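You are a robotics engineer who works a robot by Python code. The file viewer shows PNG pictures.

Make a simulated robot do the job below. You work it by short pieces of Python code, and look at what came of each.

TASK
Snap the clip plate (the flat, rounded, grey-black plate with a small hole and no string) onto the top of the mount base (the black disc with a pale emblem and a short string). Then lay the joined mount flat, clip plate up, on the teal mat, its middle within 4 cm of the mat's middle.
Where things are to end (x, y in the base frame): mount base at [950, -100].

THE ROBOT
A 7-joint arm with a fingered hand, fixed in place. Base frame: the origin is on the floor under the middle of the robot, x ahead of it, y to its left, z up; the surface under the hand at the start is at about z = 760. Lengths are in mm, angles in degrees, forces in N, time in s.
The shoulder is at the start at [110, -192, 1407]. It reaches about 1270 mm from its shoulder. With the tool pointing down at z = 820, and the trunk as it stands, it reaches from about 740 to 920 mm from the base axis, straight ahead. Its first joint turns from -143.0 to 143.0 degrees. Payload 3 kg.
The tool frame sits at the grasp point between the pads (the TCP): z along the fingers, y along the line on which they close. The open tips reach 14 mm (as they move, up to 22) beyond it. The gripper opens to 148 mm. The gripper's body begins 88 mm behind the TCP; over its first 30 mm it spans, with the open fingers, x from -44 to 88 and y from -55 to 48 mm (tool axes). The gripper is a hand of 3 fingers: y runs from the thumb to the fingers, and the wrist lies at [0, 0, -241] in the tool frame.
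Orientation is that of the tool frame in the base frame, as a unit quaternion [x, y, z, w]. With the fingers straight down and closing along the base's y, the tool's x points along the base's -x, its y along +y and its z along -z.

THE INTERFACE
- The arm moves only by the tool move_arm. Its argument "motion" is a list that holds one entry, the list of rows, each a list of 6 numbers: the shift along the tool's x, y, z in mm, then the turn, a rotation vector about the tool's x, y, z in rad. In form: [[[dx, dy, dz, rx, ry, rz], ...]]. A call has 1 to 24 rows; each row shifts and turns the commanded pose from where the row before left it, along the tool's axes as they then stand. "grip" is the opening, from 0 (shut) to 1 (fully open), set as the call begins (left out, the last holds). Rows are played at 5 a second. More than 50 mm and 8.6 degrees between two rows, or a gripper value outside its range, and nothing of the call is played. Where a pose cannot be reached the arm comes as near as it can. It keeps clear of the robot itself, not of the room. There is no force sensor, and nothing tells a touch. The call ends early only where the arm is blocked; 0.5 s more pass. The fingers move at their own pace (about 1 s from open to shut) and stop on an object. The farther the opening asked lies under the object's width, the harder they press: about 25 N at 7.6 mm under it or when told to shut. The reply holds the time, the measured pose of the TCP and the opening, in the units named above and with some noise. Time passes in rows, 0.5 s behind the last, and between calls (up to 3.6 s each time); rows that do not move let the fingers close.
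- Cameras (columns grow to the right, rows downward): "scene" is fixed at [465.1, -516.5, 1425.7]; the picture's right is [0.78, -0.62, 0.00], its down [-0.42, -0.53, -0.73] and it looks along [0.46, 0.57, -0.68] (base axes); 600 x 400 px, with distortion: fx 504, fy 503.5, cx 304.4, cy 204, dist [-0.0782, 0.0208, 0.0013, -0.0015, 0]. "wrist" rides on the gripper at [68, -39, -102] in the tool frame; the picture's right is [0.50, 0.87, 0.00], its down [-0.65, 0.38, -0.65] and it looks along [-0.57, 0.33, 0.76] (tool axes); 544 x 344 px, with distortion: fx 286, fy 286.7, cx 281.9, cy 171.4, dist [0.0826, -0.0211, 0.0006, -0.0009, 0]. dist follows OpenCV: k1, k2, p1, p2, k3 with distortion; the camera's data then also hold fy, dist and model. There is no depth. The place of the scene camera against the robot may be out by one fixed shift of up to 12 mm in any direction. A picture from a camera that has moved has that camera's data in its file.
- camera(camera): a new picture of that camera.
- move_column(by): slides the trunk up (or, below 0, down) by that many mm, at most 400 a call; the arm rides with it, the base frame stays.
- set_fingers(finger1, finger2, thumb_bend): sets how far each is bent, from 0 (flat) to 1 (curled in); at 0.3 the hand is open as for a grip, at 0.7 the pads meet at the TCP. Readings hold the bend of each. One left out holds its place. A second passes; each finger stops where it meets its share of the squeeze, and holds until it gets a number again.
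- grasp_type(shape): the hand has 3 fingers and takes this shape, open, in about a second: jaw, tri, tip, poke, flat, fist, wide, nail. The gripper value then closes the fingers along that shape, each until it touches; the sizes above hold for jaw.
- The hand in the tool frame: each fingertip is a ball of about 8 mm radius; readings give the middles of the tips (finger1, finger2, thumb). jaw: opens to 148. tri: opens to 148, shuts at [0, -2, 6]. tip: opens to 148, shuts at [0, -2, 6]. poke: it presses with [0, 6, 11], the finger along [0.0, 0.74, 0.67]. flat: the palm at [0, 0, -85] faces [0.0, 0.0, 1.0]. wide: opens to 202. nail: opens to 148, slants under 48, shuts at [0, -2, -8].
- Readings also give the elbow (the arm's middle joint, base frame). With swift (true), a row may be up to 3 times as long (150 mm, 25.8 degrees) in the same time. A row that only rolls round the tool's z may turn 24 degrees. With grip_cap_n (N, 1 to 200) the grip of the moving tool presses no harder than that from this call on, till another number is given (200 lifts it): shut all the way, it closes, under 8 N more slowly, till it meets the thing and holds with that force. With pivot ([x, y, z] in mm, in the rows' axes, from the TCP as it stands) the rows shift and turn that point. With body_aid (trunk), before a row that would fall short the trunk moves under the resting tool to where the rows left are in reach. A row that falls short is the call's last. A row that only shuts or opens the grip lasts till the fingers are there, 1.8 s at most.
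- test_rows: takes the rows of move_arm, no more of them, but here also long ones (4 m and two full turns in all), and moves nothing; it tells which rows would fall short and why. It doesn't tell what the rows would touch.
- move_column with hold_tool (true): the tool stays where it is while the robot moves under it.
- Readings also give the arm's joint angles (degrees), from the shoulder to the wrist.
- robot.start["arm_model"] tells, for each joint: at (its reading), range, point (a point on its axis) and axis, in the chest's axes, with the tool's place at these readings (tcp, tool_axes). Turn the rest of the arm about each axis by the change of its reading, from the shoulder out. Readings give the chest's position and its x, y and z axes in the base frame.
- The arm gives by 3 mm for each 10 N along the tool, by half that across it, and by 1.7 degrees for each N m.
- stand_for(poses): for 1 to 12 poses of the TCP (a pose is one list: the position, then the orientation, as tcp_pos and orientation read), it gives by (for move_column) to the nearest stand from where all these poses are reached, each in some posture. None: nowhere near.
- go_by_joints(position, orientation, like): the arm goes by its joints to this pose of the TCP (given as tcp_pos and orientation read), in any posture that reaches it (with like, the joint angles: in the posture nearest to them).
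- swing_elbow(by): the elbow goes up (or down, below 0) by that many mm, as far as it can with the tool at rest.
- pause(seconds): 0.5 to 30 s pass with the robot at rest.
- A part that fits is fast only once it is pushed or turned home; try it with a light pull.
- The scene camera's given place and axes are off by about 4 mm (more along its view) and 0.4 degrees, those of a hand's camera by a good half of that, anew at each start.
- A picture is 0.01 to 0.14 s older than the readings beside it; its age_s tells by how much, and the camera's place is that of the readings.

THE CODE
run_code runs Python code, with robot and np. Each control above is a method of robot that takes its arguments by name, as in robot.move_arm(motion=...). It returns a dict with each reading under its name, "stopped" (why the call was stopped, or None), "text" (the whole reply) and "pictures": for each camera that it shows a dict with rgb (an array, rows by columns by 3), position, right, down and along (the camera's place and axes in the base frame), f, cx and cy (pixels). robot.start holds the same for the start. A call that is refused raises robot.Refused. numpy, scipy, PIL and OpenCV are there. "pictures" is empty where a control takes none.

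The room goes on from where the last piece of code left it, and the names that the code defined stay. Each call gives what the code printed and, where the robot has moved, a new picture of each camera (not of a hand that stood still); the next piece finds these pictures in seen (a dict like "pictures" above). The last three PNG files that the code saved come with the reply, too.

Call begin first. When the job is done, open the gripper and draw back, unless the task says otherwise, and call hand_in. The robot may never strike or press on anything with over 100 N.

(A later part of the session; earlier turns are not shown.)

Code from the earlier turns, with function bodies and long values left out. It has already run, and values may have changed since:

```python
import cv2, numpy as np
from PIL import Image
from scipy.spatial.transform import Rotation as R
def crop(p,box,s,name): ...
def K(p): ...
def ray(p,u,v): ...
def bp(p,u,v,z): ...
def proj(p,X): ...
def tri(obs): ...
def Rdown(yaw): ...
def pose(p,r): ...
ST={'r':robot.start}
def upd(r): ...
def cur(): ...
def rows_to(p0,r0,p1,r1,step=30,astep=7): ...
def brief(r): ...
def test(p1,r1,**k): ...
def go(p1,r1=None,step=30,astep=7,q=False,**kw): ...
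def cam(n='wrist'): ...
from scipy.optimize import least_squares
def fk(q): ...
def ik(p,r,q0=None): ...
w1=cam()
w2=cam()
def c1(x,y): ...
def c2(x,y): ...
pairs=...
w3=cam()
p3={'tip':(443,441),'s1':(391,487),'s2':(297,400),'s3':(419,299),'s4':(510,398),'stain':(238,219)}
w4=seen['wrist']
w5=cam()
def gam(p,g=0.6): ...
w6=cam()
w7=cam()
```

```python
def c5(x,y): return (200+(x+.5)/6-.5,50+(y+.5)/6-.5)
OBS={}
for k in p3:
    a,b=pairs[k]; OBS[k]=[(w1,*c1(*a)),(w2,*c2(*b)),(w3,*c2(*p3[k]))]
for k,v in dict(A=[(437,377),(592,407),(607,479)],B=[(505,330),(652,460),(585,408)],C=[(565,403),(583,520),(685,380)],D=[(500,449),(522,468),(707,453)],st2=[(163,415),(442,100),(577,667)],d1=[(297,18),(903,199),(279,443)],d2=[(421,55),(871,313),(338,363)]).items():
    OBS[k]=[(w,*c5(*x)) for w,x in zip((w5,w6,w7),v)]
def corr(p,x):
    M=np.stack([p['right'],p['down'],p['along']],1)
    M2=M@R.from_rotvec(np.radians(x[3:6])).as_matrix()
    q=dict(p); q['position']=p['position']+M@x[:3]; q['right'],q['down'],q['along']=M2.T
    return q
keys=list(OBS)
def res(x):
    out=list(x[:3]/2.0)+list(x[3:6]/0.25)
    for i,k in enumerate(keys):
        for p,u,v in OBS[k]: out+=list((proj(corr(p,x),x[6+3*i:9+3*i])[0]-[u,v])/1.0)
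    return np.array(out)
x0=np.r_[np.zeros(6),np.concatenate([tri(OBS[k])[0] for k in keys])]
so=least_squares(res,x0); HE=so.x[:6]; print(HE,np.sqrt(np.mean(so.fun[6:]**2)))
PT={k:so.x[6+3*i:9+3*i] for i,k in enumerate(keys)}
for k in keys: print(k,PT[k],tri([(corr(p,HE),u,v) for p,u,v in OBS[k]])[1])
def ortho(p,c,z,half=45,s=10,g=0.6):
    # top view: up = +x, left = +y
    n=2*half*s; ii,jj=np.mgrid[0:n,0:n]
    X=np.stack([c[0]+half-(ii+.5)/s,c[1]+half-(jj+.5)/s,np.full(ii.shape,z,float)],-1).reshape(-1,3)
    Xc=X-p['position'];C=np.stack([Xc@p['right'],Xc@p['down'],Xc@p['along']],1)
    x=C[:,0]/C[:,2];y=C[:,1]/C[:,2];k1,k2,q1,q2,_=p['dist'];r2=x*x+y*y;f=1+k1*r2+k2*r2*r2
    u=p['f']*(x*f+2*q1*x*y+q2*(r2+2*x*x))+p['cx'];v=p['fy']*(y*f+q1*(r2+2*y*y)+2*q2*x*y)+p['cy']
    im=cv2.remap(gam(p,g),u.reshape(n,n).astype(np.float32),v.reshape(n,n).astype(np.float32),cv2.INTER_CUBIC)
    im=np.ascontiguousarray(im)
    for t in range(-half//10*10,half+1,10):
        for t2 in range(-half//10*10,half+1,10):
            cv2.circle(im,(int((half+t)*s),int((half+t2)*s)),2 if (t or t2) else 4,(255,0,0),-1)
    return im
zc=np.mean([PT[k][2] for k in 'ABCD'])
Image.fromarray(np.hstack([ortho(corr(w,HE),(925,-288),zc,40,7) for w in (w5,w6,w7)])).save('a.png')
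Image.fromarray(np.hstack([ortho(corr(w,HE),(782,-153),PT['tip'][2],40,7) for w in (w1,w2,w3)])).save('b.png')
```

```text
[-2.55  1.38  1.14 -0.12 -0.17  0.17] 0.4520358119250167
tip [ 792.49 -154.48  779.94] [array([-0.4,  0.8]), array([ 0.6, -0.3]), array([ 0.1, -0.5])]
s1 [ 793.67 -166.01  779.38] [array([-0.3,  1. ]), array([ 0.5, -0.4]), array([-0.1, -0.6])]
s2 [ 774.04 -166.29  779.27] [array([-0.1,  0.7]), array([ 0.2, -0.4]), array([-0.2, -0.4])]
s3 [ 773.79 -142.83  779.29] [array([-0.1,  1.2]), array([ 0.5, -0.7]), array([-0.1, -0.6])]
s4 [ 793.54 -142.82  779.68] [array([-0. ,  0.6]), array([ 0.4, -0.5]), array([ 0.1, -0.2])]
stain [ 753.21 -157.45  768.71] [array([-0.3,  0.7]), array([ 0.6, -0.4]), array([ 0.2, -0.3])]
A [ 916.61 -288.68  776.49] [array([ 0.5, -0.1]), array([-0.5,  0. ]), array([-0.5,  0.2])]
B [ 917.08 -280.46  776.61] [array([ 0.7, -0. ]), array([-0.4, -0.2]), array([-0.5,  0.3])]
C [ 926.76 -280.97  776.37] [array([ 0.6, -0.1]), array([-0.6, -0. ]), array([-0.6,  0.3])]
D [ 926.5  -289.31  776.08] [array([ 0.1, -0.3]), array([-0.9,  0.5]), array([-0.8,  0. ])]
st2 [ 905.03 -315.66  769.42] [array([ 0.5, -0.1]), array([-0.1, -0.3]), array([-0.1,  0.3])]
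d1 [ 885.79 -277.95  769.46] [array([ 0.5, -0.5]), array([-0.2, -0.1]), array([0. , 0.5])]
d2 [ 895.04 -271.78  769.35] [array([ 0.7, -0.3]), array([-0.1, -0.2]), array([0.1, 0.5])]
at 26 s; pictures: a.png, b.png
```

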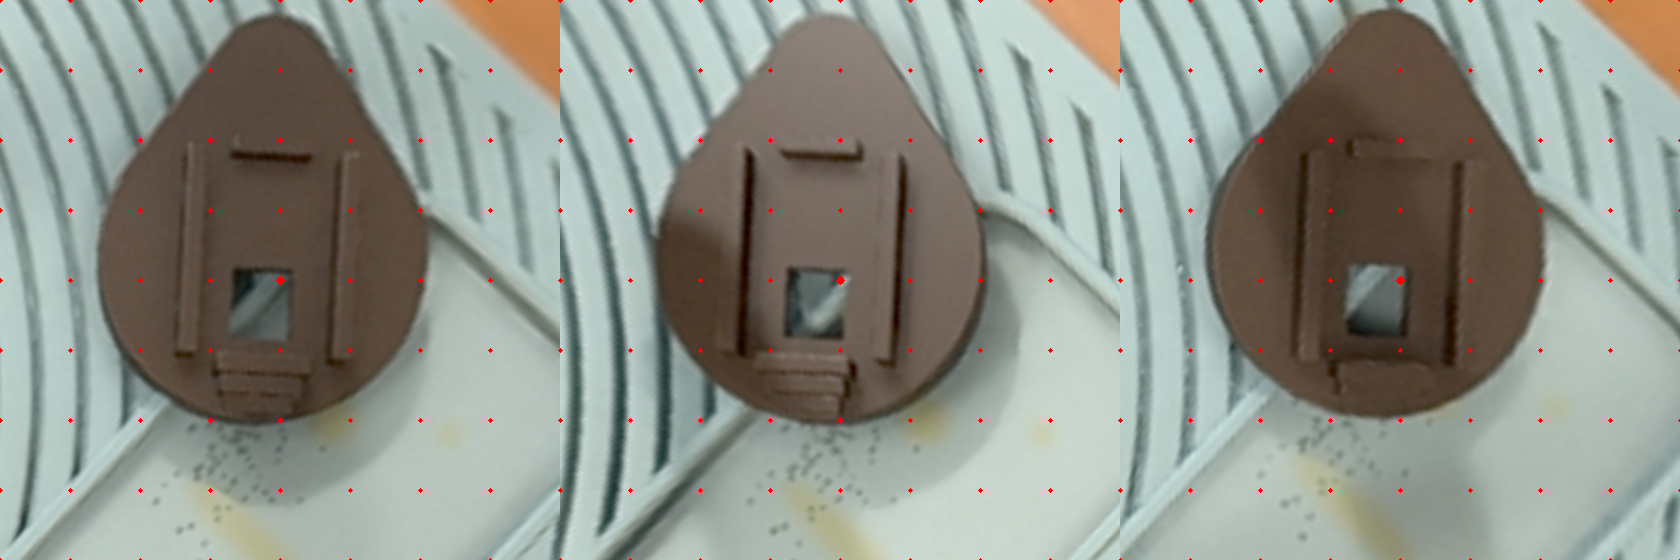

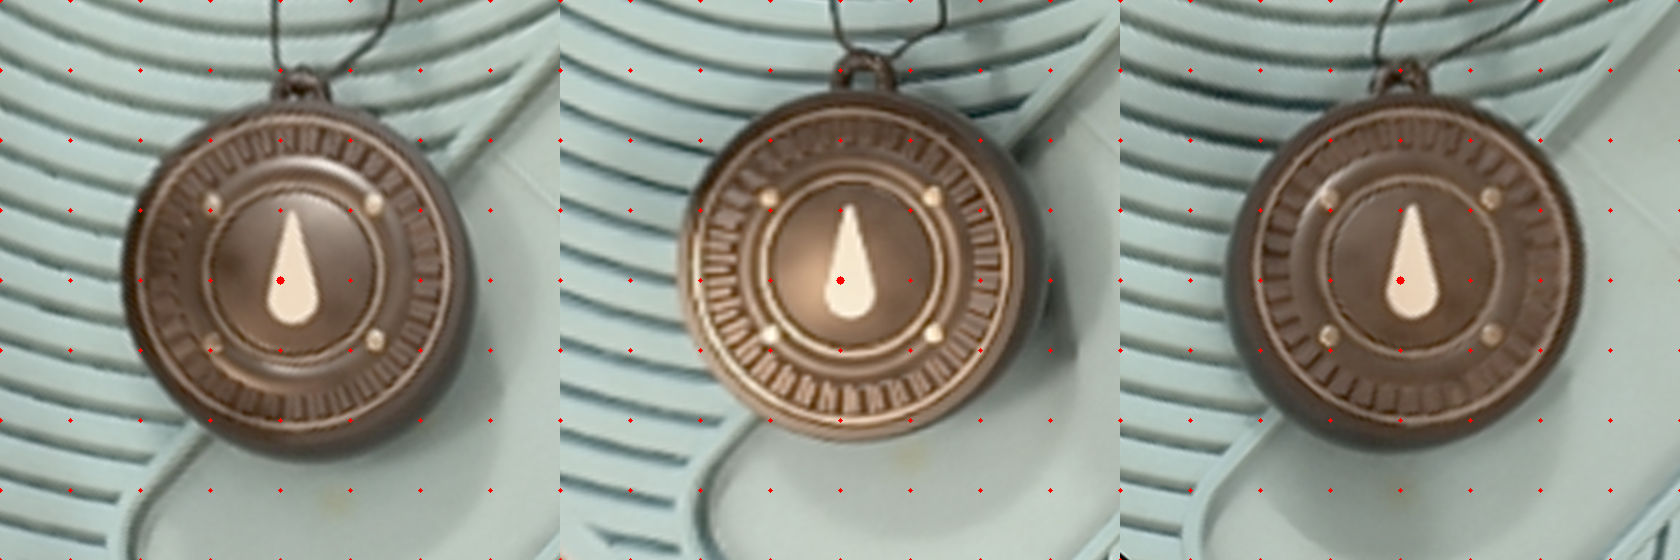

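```python
def Rtilt(yaw,tilt):
    # look direction azimuth = yaw+30; lower the camera side by tilt
    az=np.radians(yaw+30); ax=np.array([np.sin(az),-np.cos(az),0])
    return R.from_rotvec(ax*np.radians(tilt))*Rdown(yaw)
r=go((900,-265,850),Rdown(-70),astep=8)
Rt=Rtilt(-70,30)
print(Rt.apply([[68,-39,-102],[71,41,6],[-71,41,6],[0,-82,6],[0,0,-241]]))
test((905,-270,820),Rt)
```

```text
t 27.8 p [ 900.6 -264.4  850.5] ypr [-70.05  -0.15  -0.38] w 148.0 stop None J [4.9, 33.3, 0.1, -10.0, -0.5, -19.8, -24.7] chestz 1403.6
[[-90.93  76.59  49.14]
 [ 20.75  75.28 -25.69]
 [ 56.69 -47.56  35.8 ]
 [-70.55 -33.5  -25.7 ]
 [-92.31  77.46 208.71]]
every row is in reach
fingertips at the last pose, as now bent (base frame): [[926.0, -195.0, 794.0], [962.0, -318.0, 855.0], [835.0, -304.0, 794.0]]
at 28 s; pictures: scene, wrist
```

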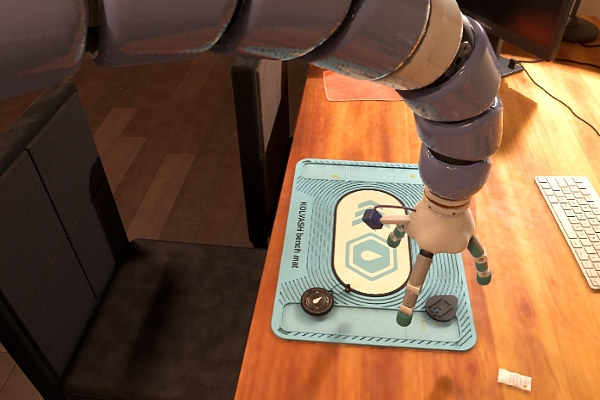

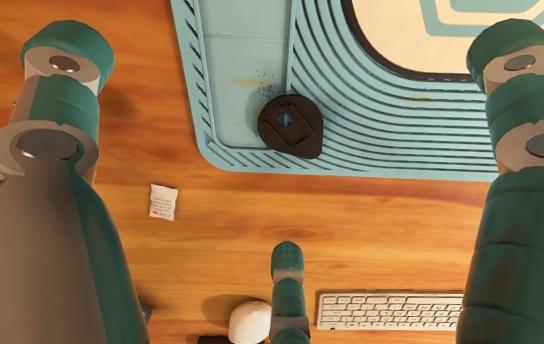

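```python
w8=seen['wrist']
Rt=Rtilt(-70,42)
print(Rt.apply([[68,-39,-102],[71,41,6],[-71,41,6],[0,-82,6],[0,0,-241]]))
test((915,-275,850),Rt)
r=go((915,-275,850),Rt)
test((915,-275,822),Rt)
```

```text
[[ -96.76   81.49   23.35]
 [  25.38   71.39  -31.89]
 [  49.75  -41.74   50.4 ]
 [ -65.91  -37.4   -31.89]
 [-123.53  103.66  179.1 ]]
every row is in reach
fingertips at the last pose, as now bent (base frame): [[941.0, -204.0, 818.0], [965.0, -317.0, 900.0], [850.0, -313.0, 818.0]]
t 30.0 p [ 915.6 -276.1  848.9] ypr [-78.26 -30.74 -29.55] w 148.0 stop None J [37.2, 35.1, -35.2, -14.4, -48.2, -11.6, 53.7] chestz 1405.1
every row is in reach
fingertips at the last pose, as now bent (base frame): [[941.0, -203.0, 790.0], [965.0, -316.0, 873.0], [849.0, -312.0, 791.0]]
at 30 s; pictures: scene, wrist
```

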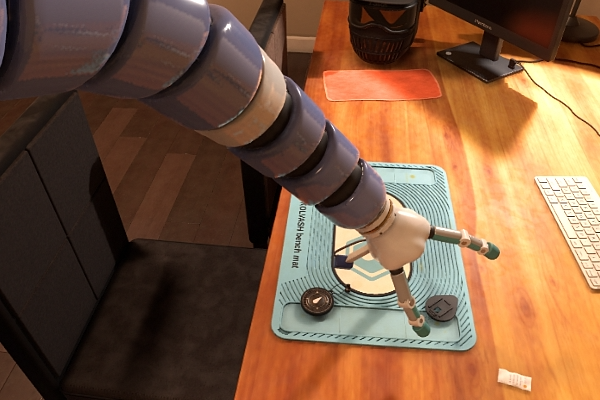

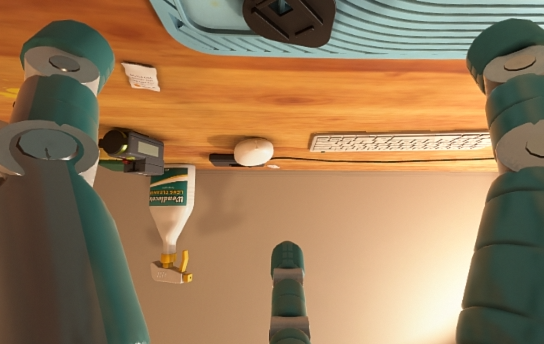

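```python
print(ST['r']['elbow'])
w9=seen['wrist']
test((900,-262,820),Rt)
r=go((900,-262,820),Rt,step=15);print(r['elbow'])
w10=cam();crop(np.ascontiguousarray(gam(w10)[::-1,::-1]),(544-370,344-120,544-210,344-20),7,'a.png')
```

```text
[602.3, -173.0, 1268.6]
every row is in reach
fingertips at the last pose, as now bent (base frame): [[926.0, -190.0, 788.0], [950.0, -303.0, 871.0], [834.0, -299.0, 789.0]]
t 31.2 p [ 899.8 -262.4  821. ] ypr [-78.47 -30.73 -30.38] w 148.0 stop None J [40.0, 33.2, -36.5, -13.3, -53.9, -13.3, 56.4] chestz 1404.9
[594.2, -174.0, 1239.9]
at 31 s; pictures: scene, wrist, a.png
```

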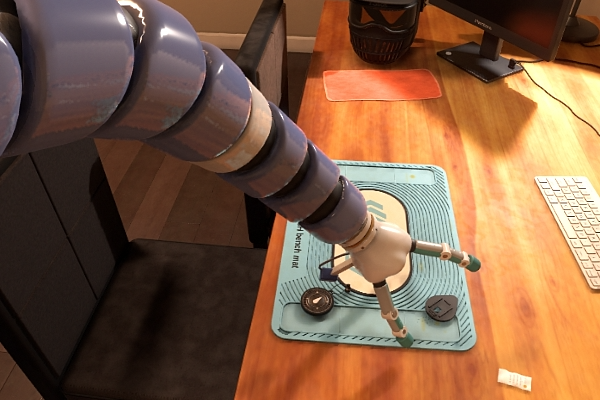

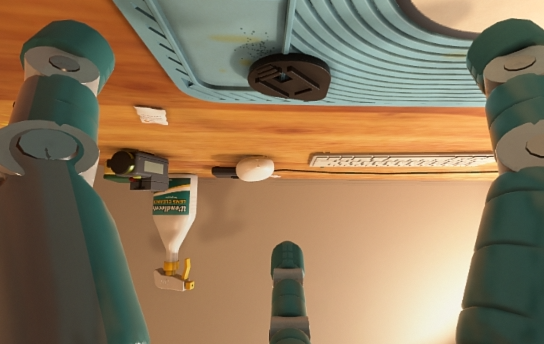

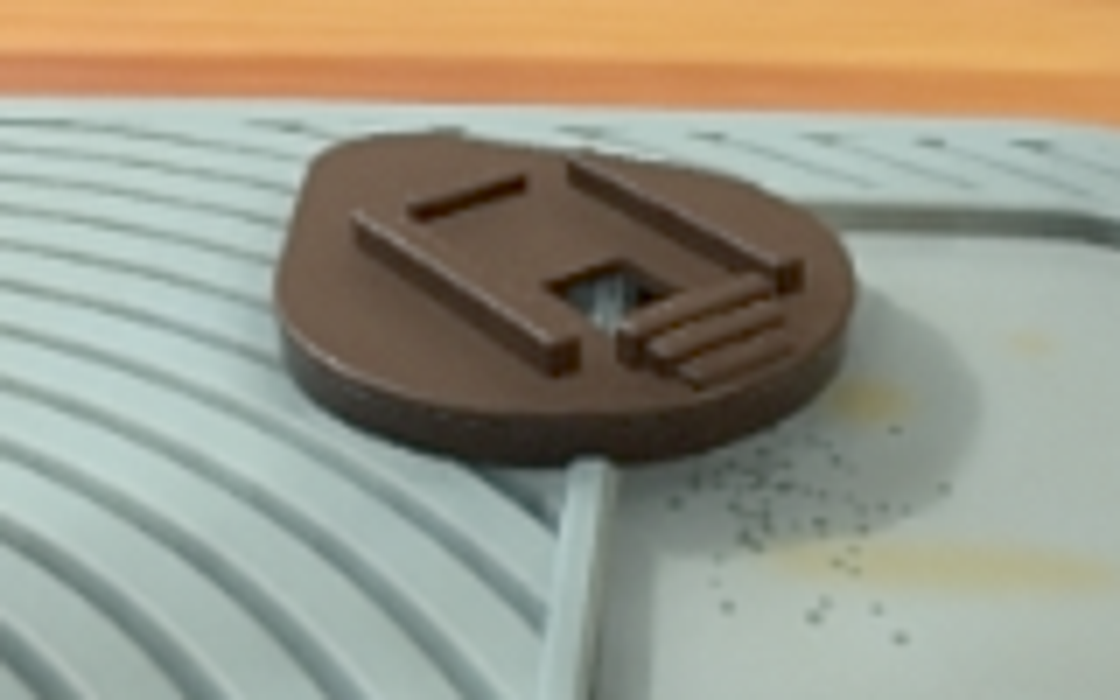

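```python
def c10(x,y): return (543-(174+(x+.5)/7-.5),343-(224+(y+.5)/7-.5))
for k,v in dict(d1=(900,638),d2=(727,607),st2=(1032,342),C=(548,287),D=(620,258)).items(): OBS[k].append((w10,*c10(*v)))
so=least_squares(res,so.x); HE=so.x[:6]; print(HE,np.sqrt(np.mean(so.fun[6:]**2)))
PT={k:so.x[6+3*i:9+3*i] for i,k in enumerate(keys)}
for k in keys: print(k,PT[k],np.array(tri([(corr(p,HE),u,v) for p,u,v in OBS[k]])[1]).ravel())
p=corr(w10,HE); zc=np.mean([PT[k][2] for k in 'ABCD'])
top=bp(p,*c10(590,412),zc); d=ray(p,*c10(590,463)); t=np.linalg.norm((top-p['position'])[:2])/np.linalg.norm(d[:2]); print('rim',top,p['position']+t*d)
r=go((900,-262,860),Rt)
r=go((890,-255,860),Rdown(-70))
Image.fromarray(np.hstack([ortho(corr(w,HE),(905,-288),PT['d1'][2],40,5) for w in (w4,w5,w8,w10)])).save('a.png')
```

```text
[-1.97 -2.68  4.56  0.   -0.4   0.46] 0.6964645789370676
tip [ 792.5  -154.47  772.72] [-0.5  0.6  0.5 -0.2  0.1 -0.5]
s1 [ 793.62 -166.14  772.15] [-0.4  0.9  0.4 -0.3 -0.1 -0.6]
s2 [ 773.75 -166.3   772.07] [-0.1  0.6  0.1 -0.2 -0.2 -0.4]
s3 [ 773.66 -142.56  772.08] [-0.2  1.1  0.4 -0.6 -0.2 -0.6]
s4 [ 793.65 -142.68  772.45] [-0.1  0.5  0.3 -0.4  0.1 -0.2]
stain [ 752.72 -157.21  761.38] [-0.3  0.5  0.5 -0.2  0.2 -0.3]
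A [ 916.55 -288.61  769.23] [ 0.5  0.1 -0.7  0.  -0.8  0.1]
B [ 917.08 -280.31  769.36] [ 0.7  0.2 -0.6 -0.2 -0.8  0.2]
C [ 926.51 -281.39  769.08] [-0.4  0.1 -1.  -0.8 -1.4  1.   2.7  0.1]
D [ 926.3 -289.6  769. ] [-0.5 -0.  -1.2  0.1 -1.4  0.5  1.6 -0.2]
st2 [ 904.37 -316.07  761.92] [ 0.1 -0.  -0.4 -1.  -0.6  0.5  1.6  0.1]
d1 [ 885.09 -277.86  761.87] [-0.  -0.5 -0.5 -0.8 -0.5  0.7  2.   0.3]
d2 [ 894.53 -271.69  761.82] [ 0.1 -0.2 -0.3 -0.8 -0.4  0.8  1.9  0.2]
rim [ 908.13 -272.36  769.17] [ 908.14 -272.35  765.44]
t 32.3 p [ 900.1 -262.5  860.5] ypr [-78.44 -30.9  -29.76] w 148.0 stop None J [33.1, 37.2, -36.3, -16.5, -45.1, -10.0, 59.4] chestz 1406.0
t 34.1 p [ 890.  -253.8  860. ] ypr [-70.05   0.04  -0.25] w 148.1 stop None J [32.1, 31.5, -19.6, -6.1, 2.8, -23.0, -13.9] chestz 1406.3
at 34 s; pictures: scene, wrist, a.png
```

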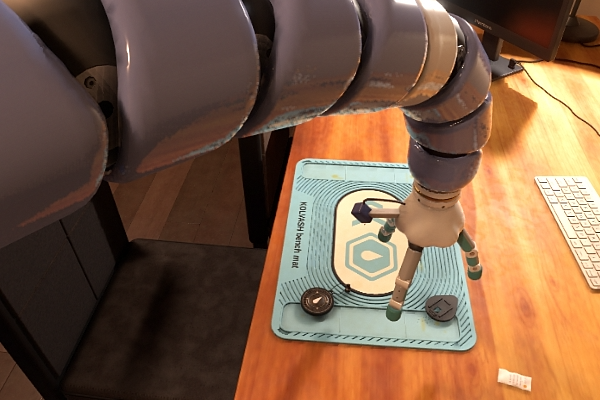

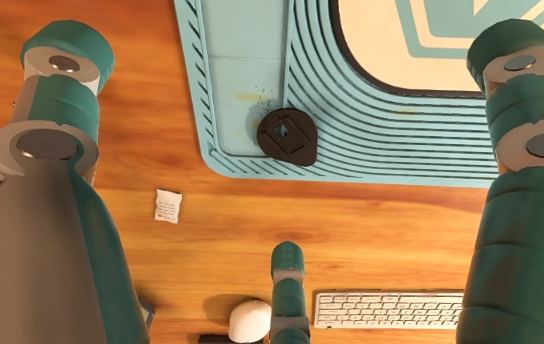

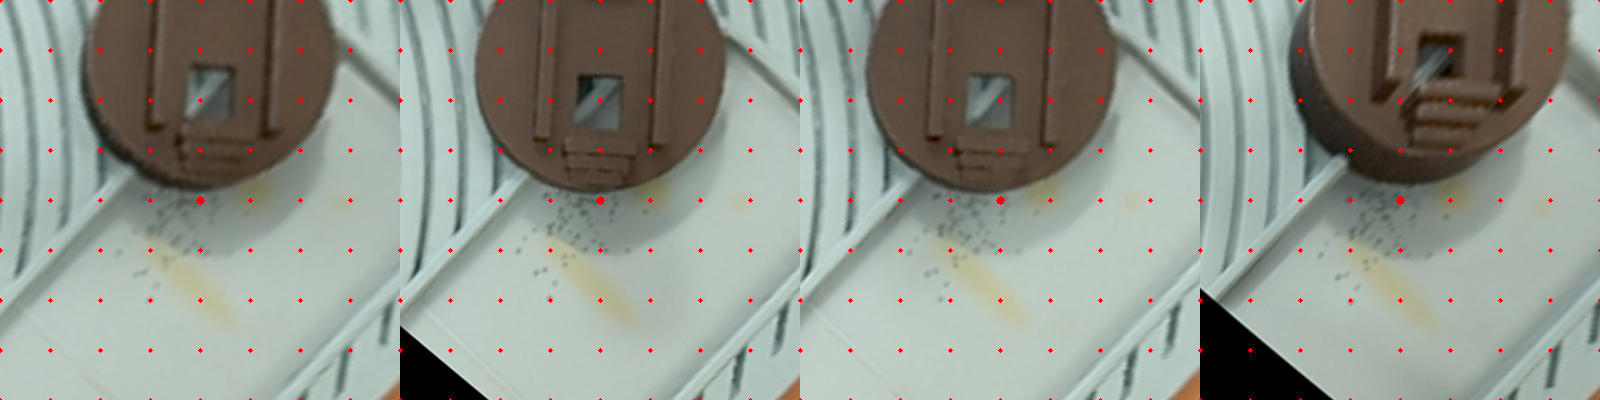

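```python
r=upd(robot.grasp_type(shape='nail'));print(r['text'])
ims=[];NAIL={}
for g in (0.5,0.42,0.36,0.32,0.27,0.15):
    r=upd(robot.move_arm(motion=[[[0]*6]*2],grip=g));print(g,r['grip_width'],r['bend'],r['fingertips'])
    w=cam();ims.append(gam(w,0.8));NAIL[g]=(r,w)
Image.fromarray(np.vstack([np.hstack(ims[:3]),np.hstack(ims[3:])])).save('a.png')
```

```text
t: 35.0
tcp_pos: [890.0, -254.4, 858.2]
orientation: [0.573, 0.819, -0.002, 0.001]
grip_width: 148.1
shape: nail
bend: [0.3, 0.3, 0.3]
fingertips: [[70.4, 40.9, 5.5], [-70.4, 41.5, 5.8], [0.5, -81.6, 6.0]]
joint angles: [32.2, 31.5, -19.7, -6.2, 2.7, -22.9, -13.9]
elbow: [662.1, -274.9, 1283.9]
trunk travel left (down, up): [-608.0, 282.0]
chest position: [3.7, -2.6, 1406.2]
chest axes: [[1.0, 0.0, -0.0024], [0.0, 1.0, 0.0017], [0.0024, -0.0017, 1.0]]
0.5 72.7 [0.5, 0.5, 0.51] [[39.2, 21.7, 6.1], [-39.1, 22.1, 5.7], [0.1, -44.2, 6.2]]
0.42 63.6 [0.55, 0.55, 0.47] [[31.9, 19.1, 1.3], [-33.1, 18.8, 1.9], [-0.8, -37.9, 0.9]]
0.36 52.3 [0.58, 0.58, 0.48] [[30.7, 17.0, -5.6], [-30.8, 17.2, -5.1], [0.4, -33.6, -4.4]]
0.32 48.3 [0.61, 0.62, 0.49] [[26.8, 14.8, -8.7], [-26.4, 15.8, -8.8], [0.3, -31.0, -7.6]]
0.27 38.8 [0.64, 0.64, 0.53] [[24.1, 14.1, -7.7], [-24.1, 13.6, -8.3], [-0.3, -28.2, -7.4]]
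0.15 21.3 [0.71, 0.7, 0.58] [[15.1, 9.2, -8.0], [-15.2, 9.0, -8.2], [-0.8, -17.8, -9.3]]
at 43 s; pictures: scene, wrist, a.png
```

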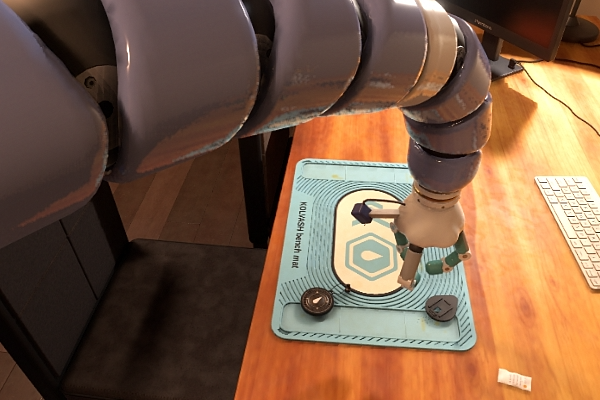

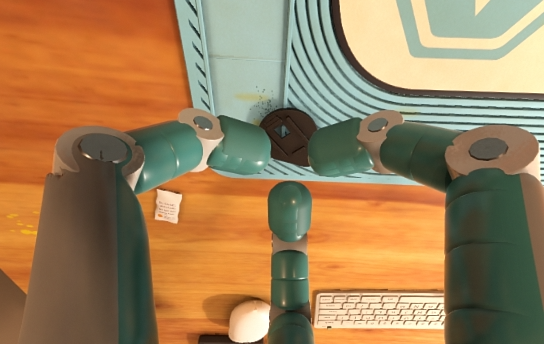

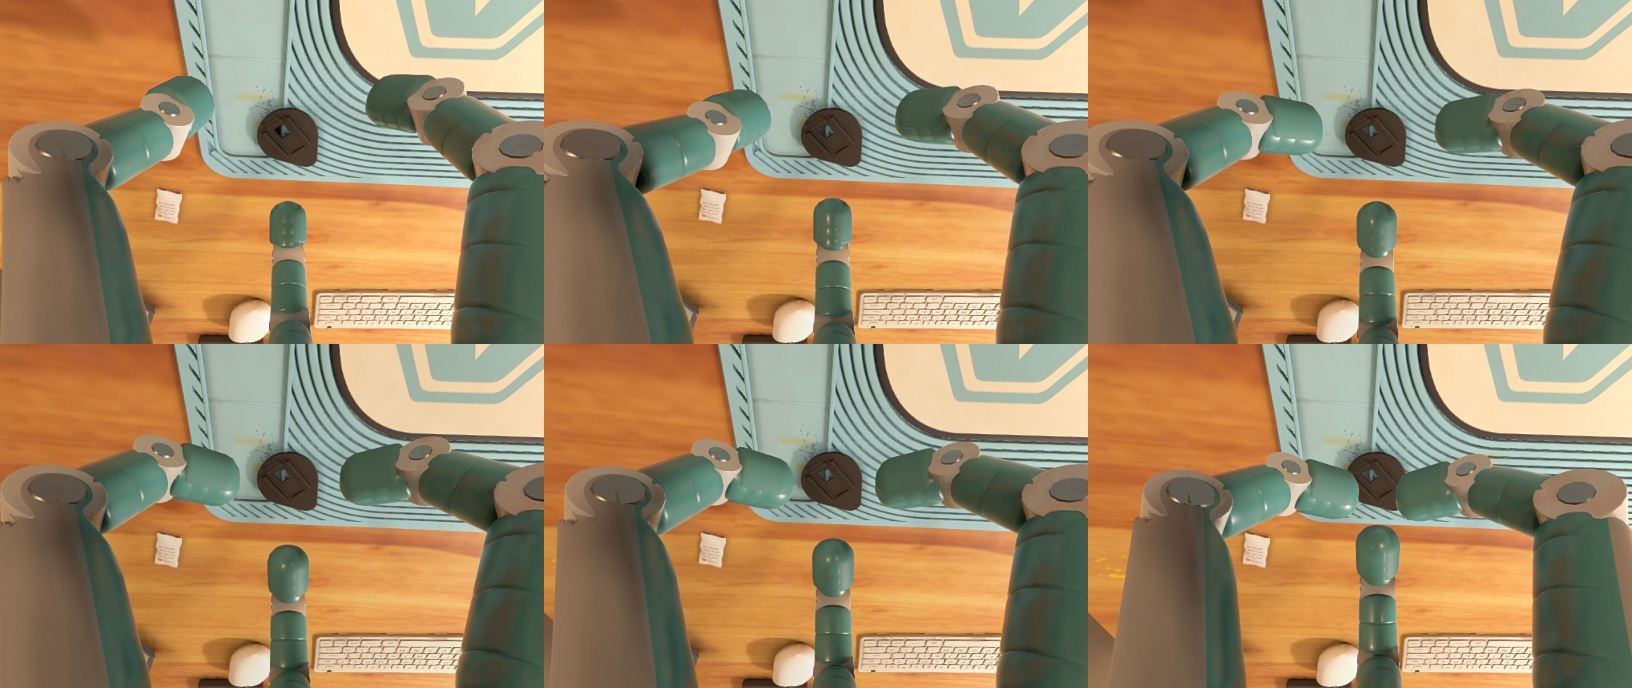

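```python
def mark(w,r,g=0.8):
    im=np.ascontiguousarray(gam(w,g)); im=cv2.resize(im,None,fx=4,fy=4,interpolation=cv2.INTER_CUBIC)
    p0=np.array(r['tcp_pos']);r0=R.from_quat(r['orientation'])
    for x,col in ((np.zeros(6),(255,0,0)),(HE,(255,255,0))):
        p=corr(w,x)
        for t in r['fingertips']:
            X=p0+r0.apply(t);uv=proj(p,X)[0];d=(X-p['position'])@p['along']
            cv2.circle(im,tuple(int(a) for a in (uv+.5)*4),int(4*8*286/d),col,1)
    return im[70*4:270*4,150*4:430*4]
ims=[mark(NAIL[0.32][1],NAIL[0.32][0])]
SH={}
for sh in ('tip','tri','jaw'):
    r=upd(robot.grasp_type(shape=sh))
    r=upd(robot.move_arm(motion=[[[0]*6]*2],grip=0.32));print(sh,r['grip_width'],r['bend'],r['fingertips'])
    w=cam();SH[sh]=(r,w);ims.append(mark(w,r))
Image.fromarray(np.hstack(ims[:2])).save('a.png');Image.fromarray(np.hstack(ims[2:])).save('b.png')
```

```text
tip 47.5 [0.58, 0.57, 0.57] [[26.6, 14.3, 5.8], [-27.3, 15.4, 6.1], [0.5, -32.6, 5.3]]
tri 47.8 [0.58, 0.58, 0.57] [[27.5, 15.9, 5.9], [-27.7, 15.0, 6.1], [0.2, -31.6, 6.7]]
jaw 46.3 [0.58, 0.58, 0.58] [[27.1, 15.0, 6.1], [-27.1, 15.3, 6.2], [0.4, -32.0, 6.4]]
at 53 s; pictures: scene, wrist
```

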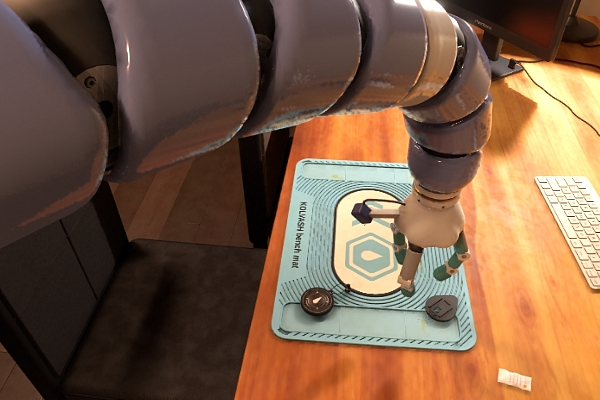

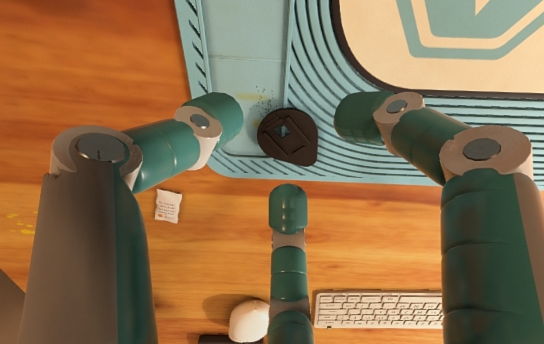

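View /workdir/runs/start0/a.png

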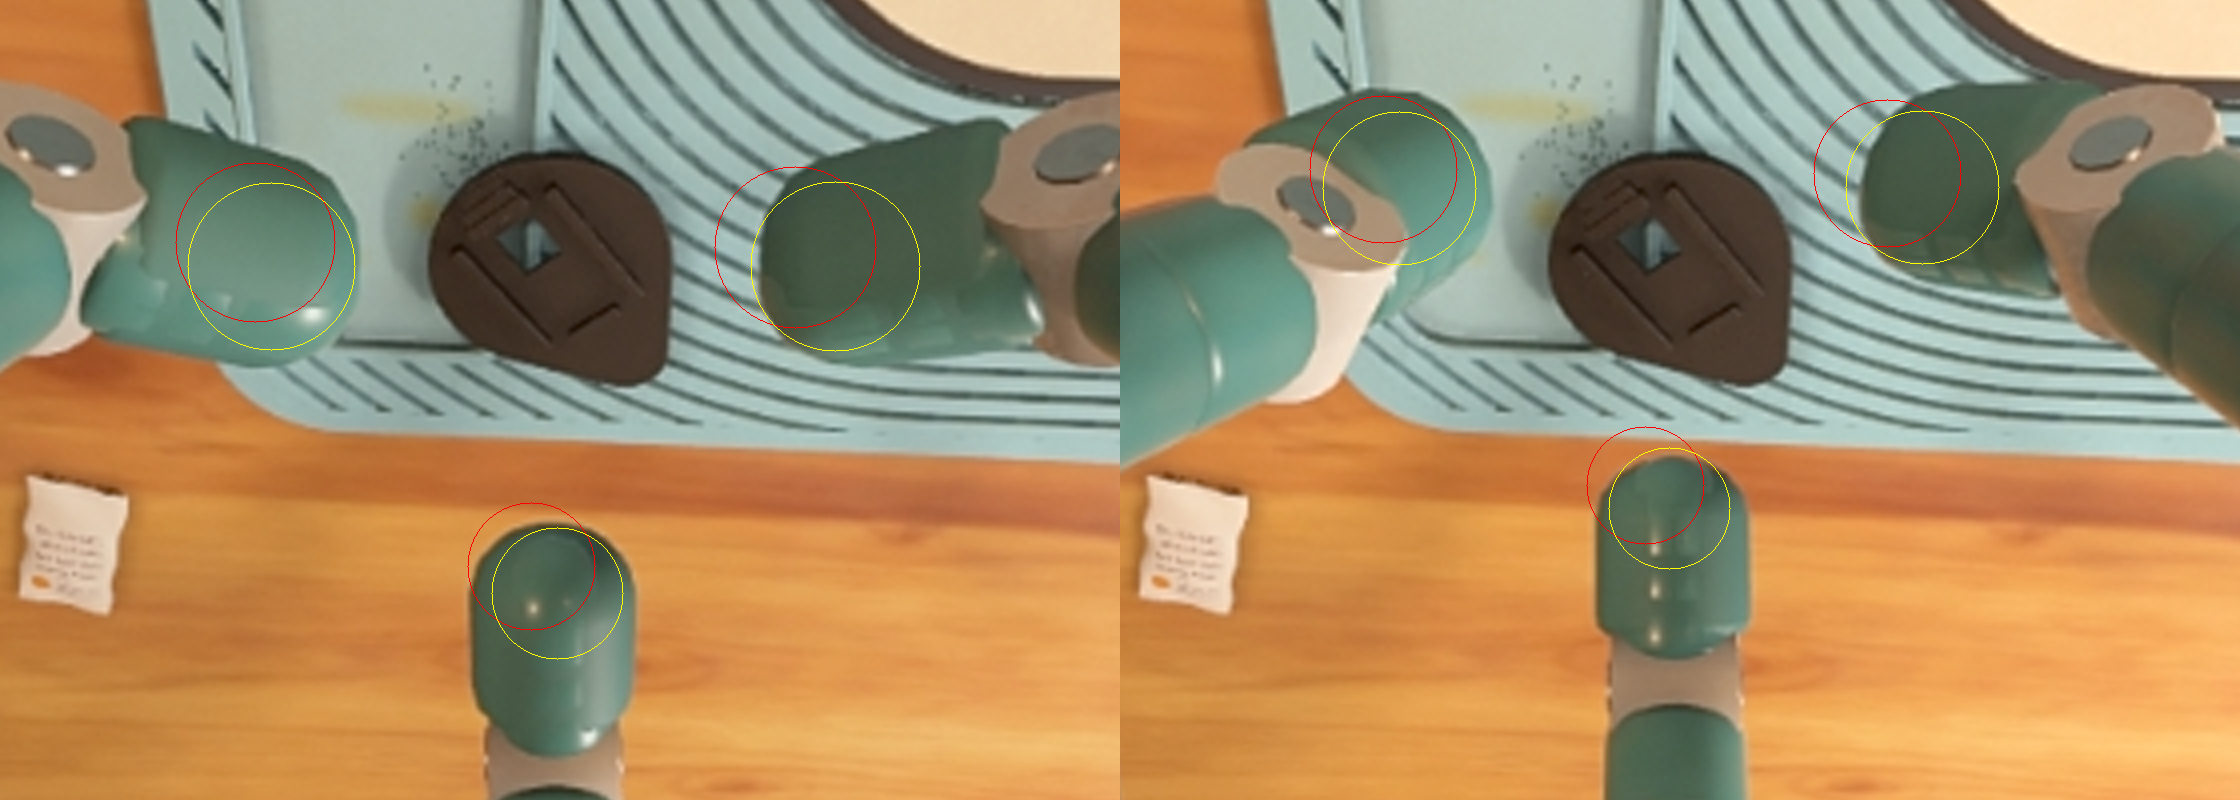

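```python
r=upd(robot.move_column(by=-90,hold_tool=True));brief(r)
r=upd(robot.grasp_type(shape='nail'))
CL=np.array([928.3,-285.4]);YAW=-92
test((*CL,810),Rdown(YAW))
r=go((*CL,810),Rdown(YAW),grip=0.40)
r=upd(robot.pause(seconds=1));brief(r);print(r['fingertips'],r['elbow'])
test((*CL,760),Rdown(YAW),step=8)
w11=cam()
Image.fromarray(ortho(corr(w11,HE),CL,769.2,40,10)).save('a.png')
```

```text
t 55.5 p [ 889.5 -254.2  858.8] ypr [-69.96  -0.06  -0.32] w 46.9 stop None J [35.7, 35.7, -23.1, -7.7, 12.6, -23.9, -14.7] chestz 1316.7
every row is in reach
fingertips at the last pose, as now bent (base frame): [[973.0, -216.0, 805.0], [966.0, -357.0, 804.0], [848.0, -282.0, 804.0]]
t 57.9 p [ 928.7 -285.3  810.7] ypr [-92.11  -0.09   0.24] w 72.9 stop None J [24.3, 29.1, -12.1, -0.6, -1.0, -28.3, 2.1] chestz 1316.3
t 59.0 p [ 928.7 -284.9  810.2] ypr [-92.11  -0.08   0.08] w 57.2 stop None J [24.4, 29.1, -12.2, -0.6, -1.0, -28.3, 2.2] chestz 1316.3
[[31.8, 18.2, -2.1], [-32.2, 17.5, -2.5], [0.0, -37.8, -1.6]] [673.9, -284.3, 1180.0]
every row is in reach
fingertips at the last pose, as now bent (base frame): [[947.0, -255.0, 762.0], [945.0, -318.0, 762.0], [890.0, -285.0, 762.0]]
at 59 s; pictures: scene, wrist, a.png
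```

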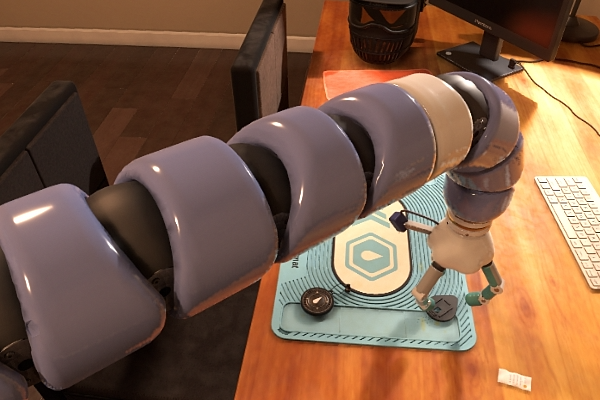

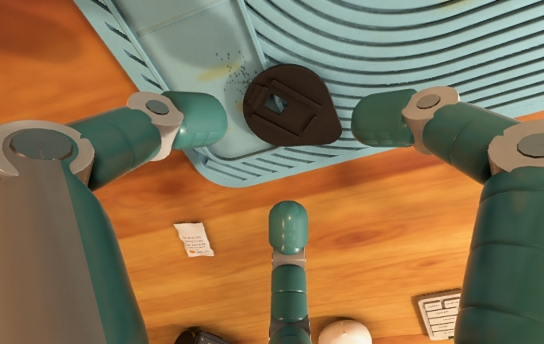

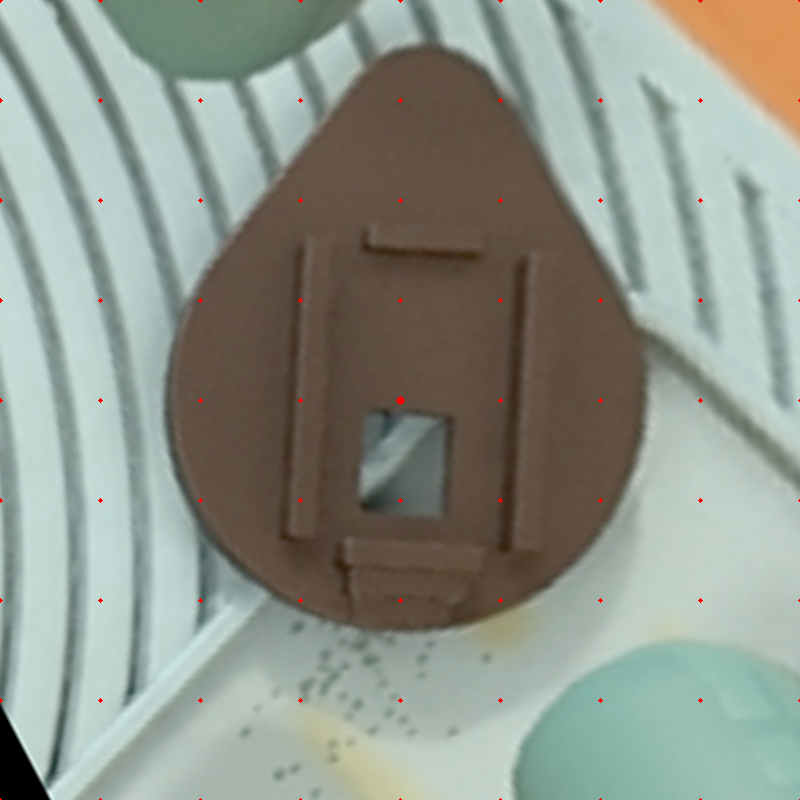

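```python
CL=np.array([928.8,-286.2])
r=go((*CL,784),Rdown(YAW),step=8)
def rel(d,n=1,extra=1,**kw):
    p0,r0=cur(); dd=r0.inv().apply(np.array(d,float)/n)
    r=upd(robot.move_arm(motion=[[[*map(float,dd),0,0,0]]*n+[[0]*6]*extra],**kw))
    e=(R.from_quat(r['orientation'])*R.from_quat([0,1,0,0]).inv()).as_euler('zyx',degrees=True)
    print(np.array(r['tcp_pos']),e,'w',r['grip_width'],r['fingertips'],r['stopped'])
    return r
rel((0,0,0))
for i in range(5): rel((0,0,-2))
w12=cam();crop(gam(w12),(170,80,400,260),5,'a.png')
```

```text
t 60.9 p [ 929.3 -286.3  784. ] ypr [-92.11  -0.09   0.24] w 57.2 stop None J [20.1, 27.8, -9.2, 0.4, -2.0, -28.4, 0.4] chestz 1316.3
[ 929.3 -286.1  783.9] [-92.11  -0.09   0.24] w 57.2 [[31.8, 18.2, -2.1], [-32.2, 17.5, -2.5], [0.0, -37.8, -1.6]] None
[ 927.5 -286.7  781.3] [-92.11  -0.08   0.08] w 57.2 [[31.8, 18.2, -2.1], [-32.2, 17.5, -2.5], [0.0, -37.8, -1.6]] None
[ 928.4 -286.3  781.5] [-92.11  -0.09   0.24] w 57.2 [[31.8, 18.2, -2.1], [-32.2, 17.5, -2.5], [0.0, -37.8, -1.6]] None
[ 928.1 -285.5  778.5] [-92.11  -0.09   0.24] w 57.2 [[31.8, 18.2, -2.1], [-32.2, 17.5, -2.5], [0.0, -37.8, -1.6]] None
[ 929.1 -288.2  777.5] [-92.11  -0.09   0.24] w 57.2 [[31.8, 18.2, -2.1], [-32.2, 17.5, -2.5], [0.0, -37.8, -1.6]] None
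[ 928.2 -286.4  774.7] [-92.11  -0.09   0.24] w 57.2 [[31.8, 18.2, -2.1], [-32.2, 17.5, -2.5], [0.0, -37.8, -1.6]] None
at 65 s; pictures: scene, wrist, a.png
```

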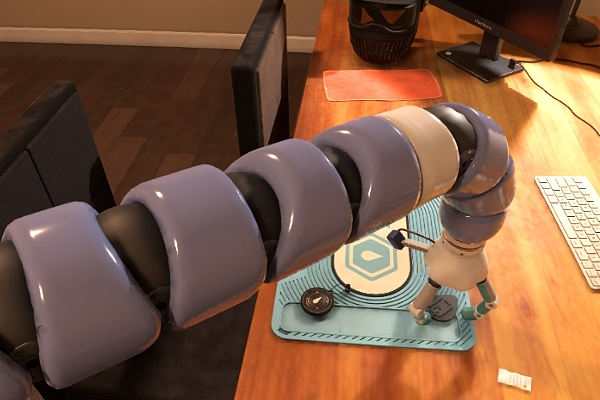

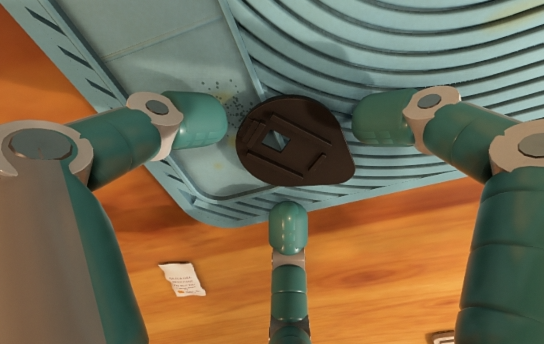

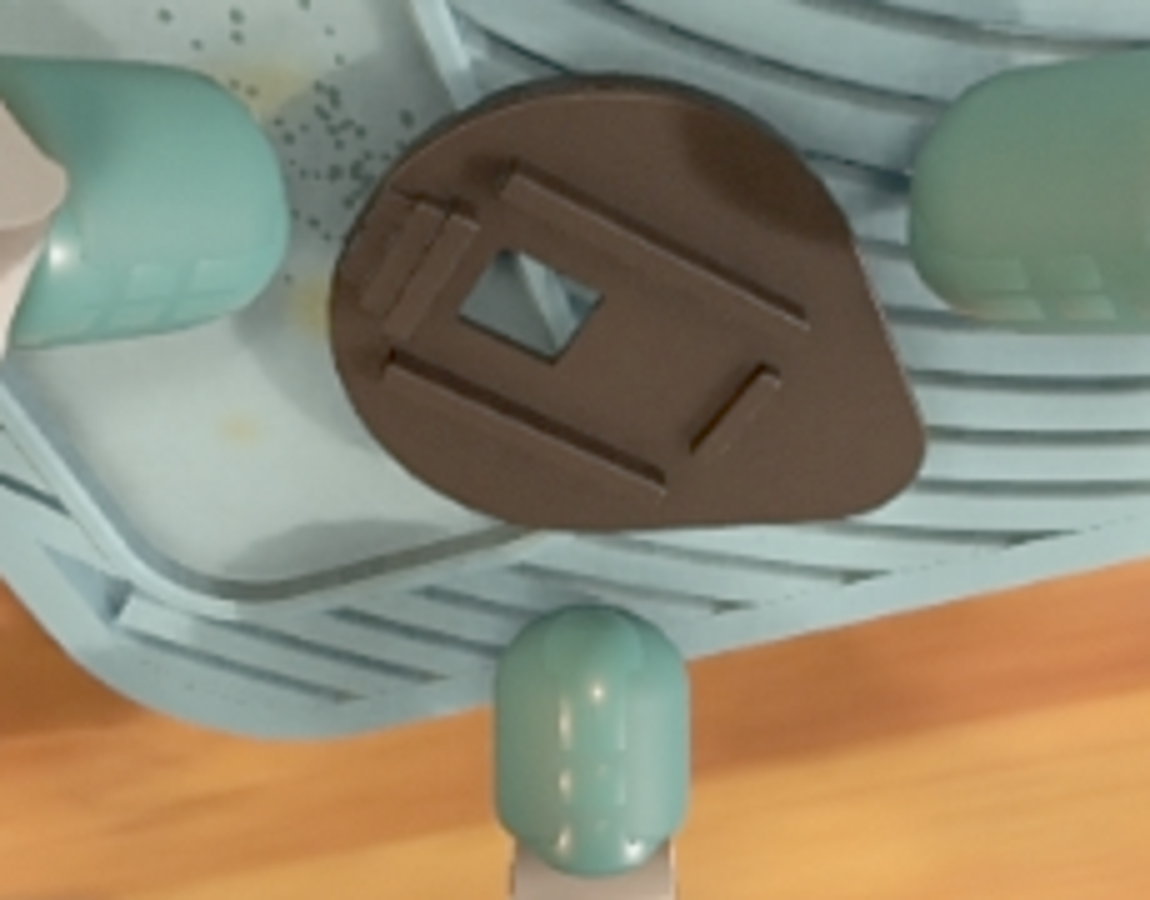

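```python
rel((0,0,0),extra=3,grip=0.36)
for i in range(4): rel((0,0,-1.5))
w13=cam();crop(gam(w13),(170,80,400,260),5,'a.png')
```

```text
[ 928.2 -286.2  774.6] [-92.11  -0.09   0.24] w 51.4 [[30.1, 17.7, -4.8], [-28.9, 17.3, -5.6], [-0.4, -34.1, -7.1]] None
[ 929.2 -286.4  773.4] [-92.11  -0.09   0.24] w 51.3 [[30.1, 17.7, -4.8], [-28.9, 17.3, -5.6], [-0.4, -34.1, -7.1]] None
[ 929.7 -286.6  771.5] [-92.11  -0.09   0.24] w 51.3 [[30.1, 17.7, -4.8], [-28.9, 17.3, -5.6], [-0.4, -34.1, -7.1]] None
[ 929.9 -287.9  770.8] [-92.11  -0.09   0.24] w 51.3 [[30.1, 17.7, -4.8], [-28.9, 17.3, -5.6], [-0.4, -34.1, -7.1]] None
[ 929.3 -286.3  768.3] [-92.11  -0.09   0.24] w 51.3 [[30.1, 17.7, -4.8], [-28.9, 17.3, -5.6], [-0.4, -34.1, -7.1]] None
at 69 s; pictures: scene, wrist, a.png
```

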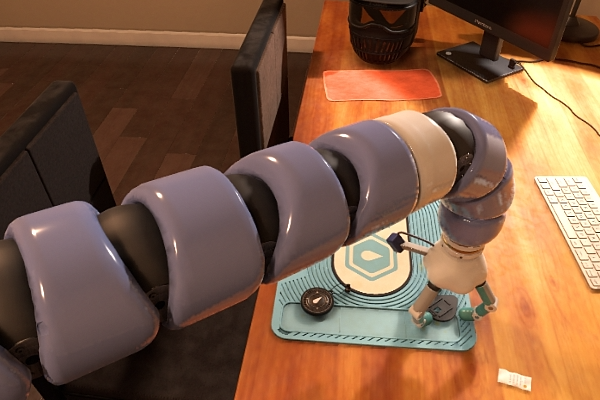

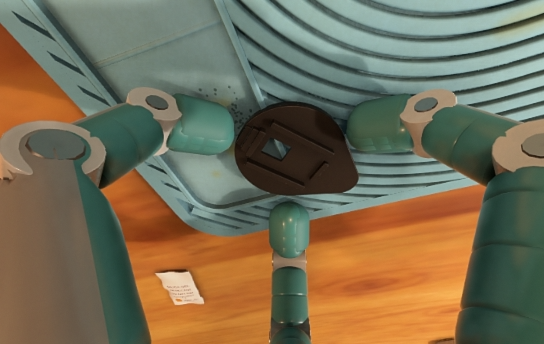

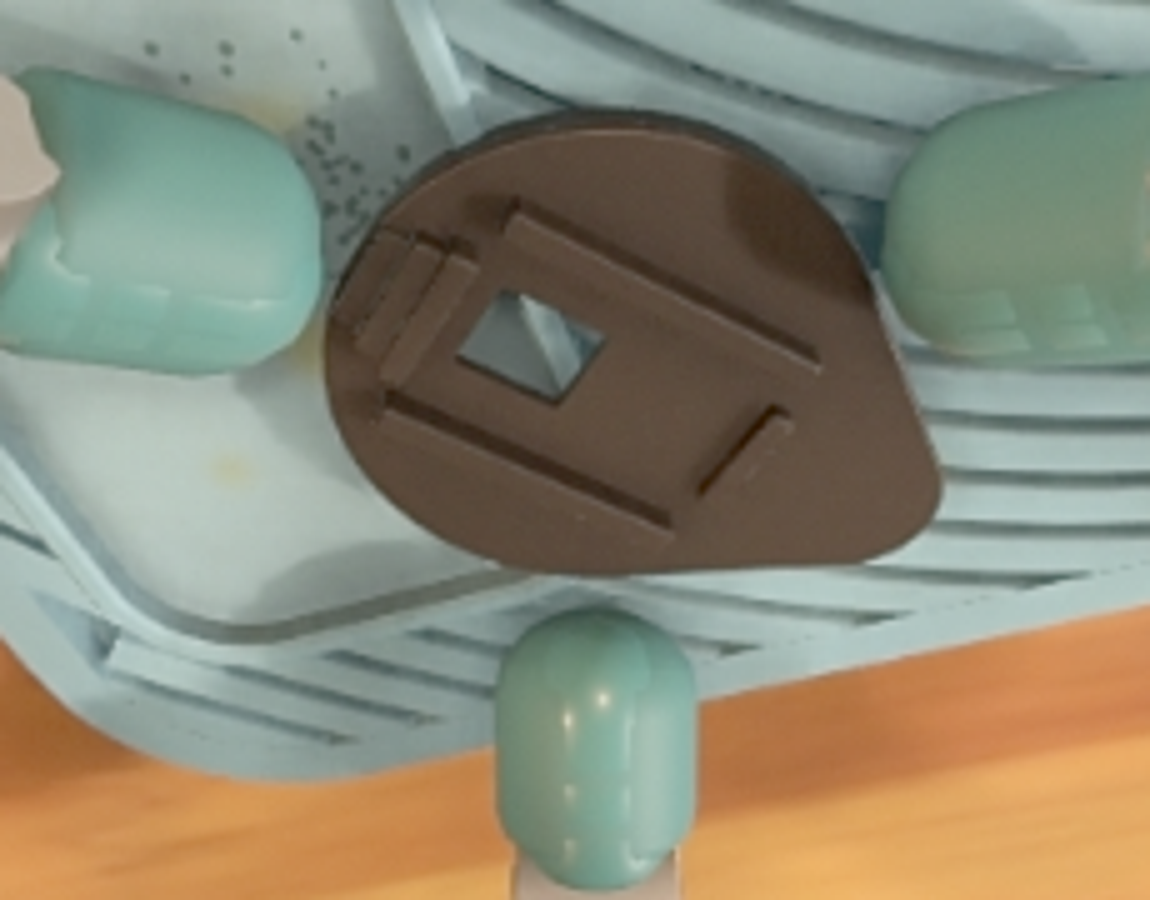

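```python
def shift(a,b,box):
    x0,y0,x1,y1=box
    A=cv2.cvtColor(a['rgb'],cv2.COLOR_RGB2GRAY).astype(np.float32);B=cv2.cvtColor(b['rgb'],cv2.COLOR_RGB2GRAY).astype(np.float32)
    A=cv2.GaussianBlur(np.sqrt(A),(0,0),0.8);B=cv2.GaussianBlur(np.sqrt(B),(0,0),0.8)
    T=A[y0:y1,x0:x1];m=12
    X0=max(0,x0-m);Y0=max(0,y0-m)
    c=cv2.matchTemplate(B[Y0:y1+m,X0:x1+m],T,cv2.TM_CCOEFF_NORMED);j,i=np.unravel_index(c.argmax(),c.shape)
    W=np.array([[1,0,X0+i],[0,1,Y0+j]],np.float32)
    try: _,W=cv2.findTransformECC(T,B,W,cv2.MOTION_TRANSLATION,(3,50,1e-5),None,1)
    except Exception as e: pass
    return np.array([W[0,2]-x0,W[1,2]-y0])
BOX=dict(hole=(255,130,300,170),mat=(170,20,270,85),th=(195,95,232,160),f1=(352,95,390,155),f2=(265,205,315,240))
def trk(a,b): print('   ',{k:shift(a,b,v).round(1).tolist() for k,v in BOX.items()})
for i in range(3):
    rel((0,0,-1.5)); w=cam(); trk(w13,w)
w14=w;crop(gam(w14),(170,80,400,260),5,'a.png')
```

```text
[ 931.1 -286.   767.6] [-92.11  -0.17   0.16] w 51.3 [[30.1, 17.7, -4.8], [-28.9, 17.3, -5.6], [-0.4, -34.1, -7.1]] None
    {'hole': [-1.600000023841858, 1.399999976158142], 'mat': [-2.5, 0.8999999761581421], 'th': [-0.4000000059604645, 0.0], 'f1': [-0.699999988079071, 0.8999999761581421], 'f2': [-0.20000000298023224, 0.8999999761581421]}
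[ 929.2 -287.8  767.5] [-92.11  -0.33   0.32] w 52.2 [[29.9, 18.7, -5.4], [-29.5, 17.4, -5.6], [-0.3, -33.6, -5.7]] None
    {'hole': [-0.4000000059604645, 2.9000000953674316], 'mat': [-0.8999999761581421, 2.5], 'th': [-0.20000000298023224, 0.4000000059604645], 'f1': [0.30000001192092896, 2.299999952316284], 'f2': [0.5, 1.7999999523162842]}
[ 929.7 -287.8  767.7] [-91.94  -0.41   0.07] w 52.4 [[30.4, 17.0, -5.4], [-28.2, 16.6, -4.6], [0.0, -35.4, -5.1]] None
    {'hole': [-1.399999976158142, 2.0999999046325684], 'mat': [-2.0999999046325684, 1.5], 'th': [-2.0, -1.5], 'f1': [-0.800000011920929, 1.600000023841858], 'f2': [-0.699999988079071, 0.699999988079071]}
at 72 s; pictures: scene, wrist, a.png
```

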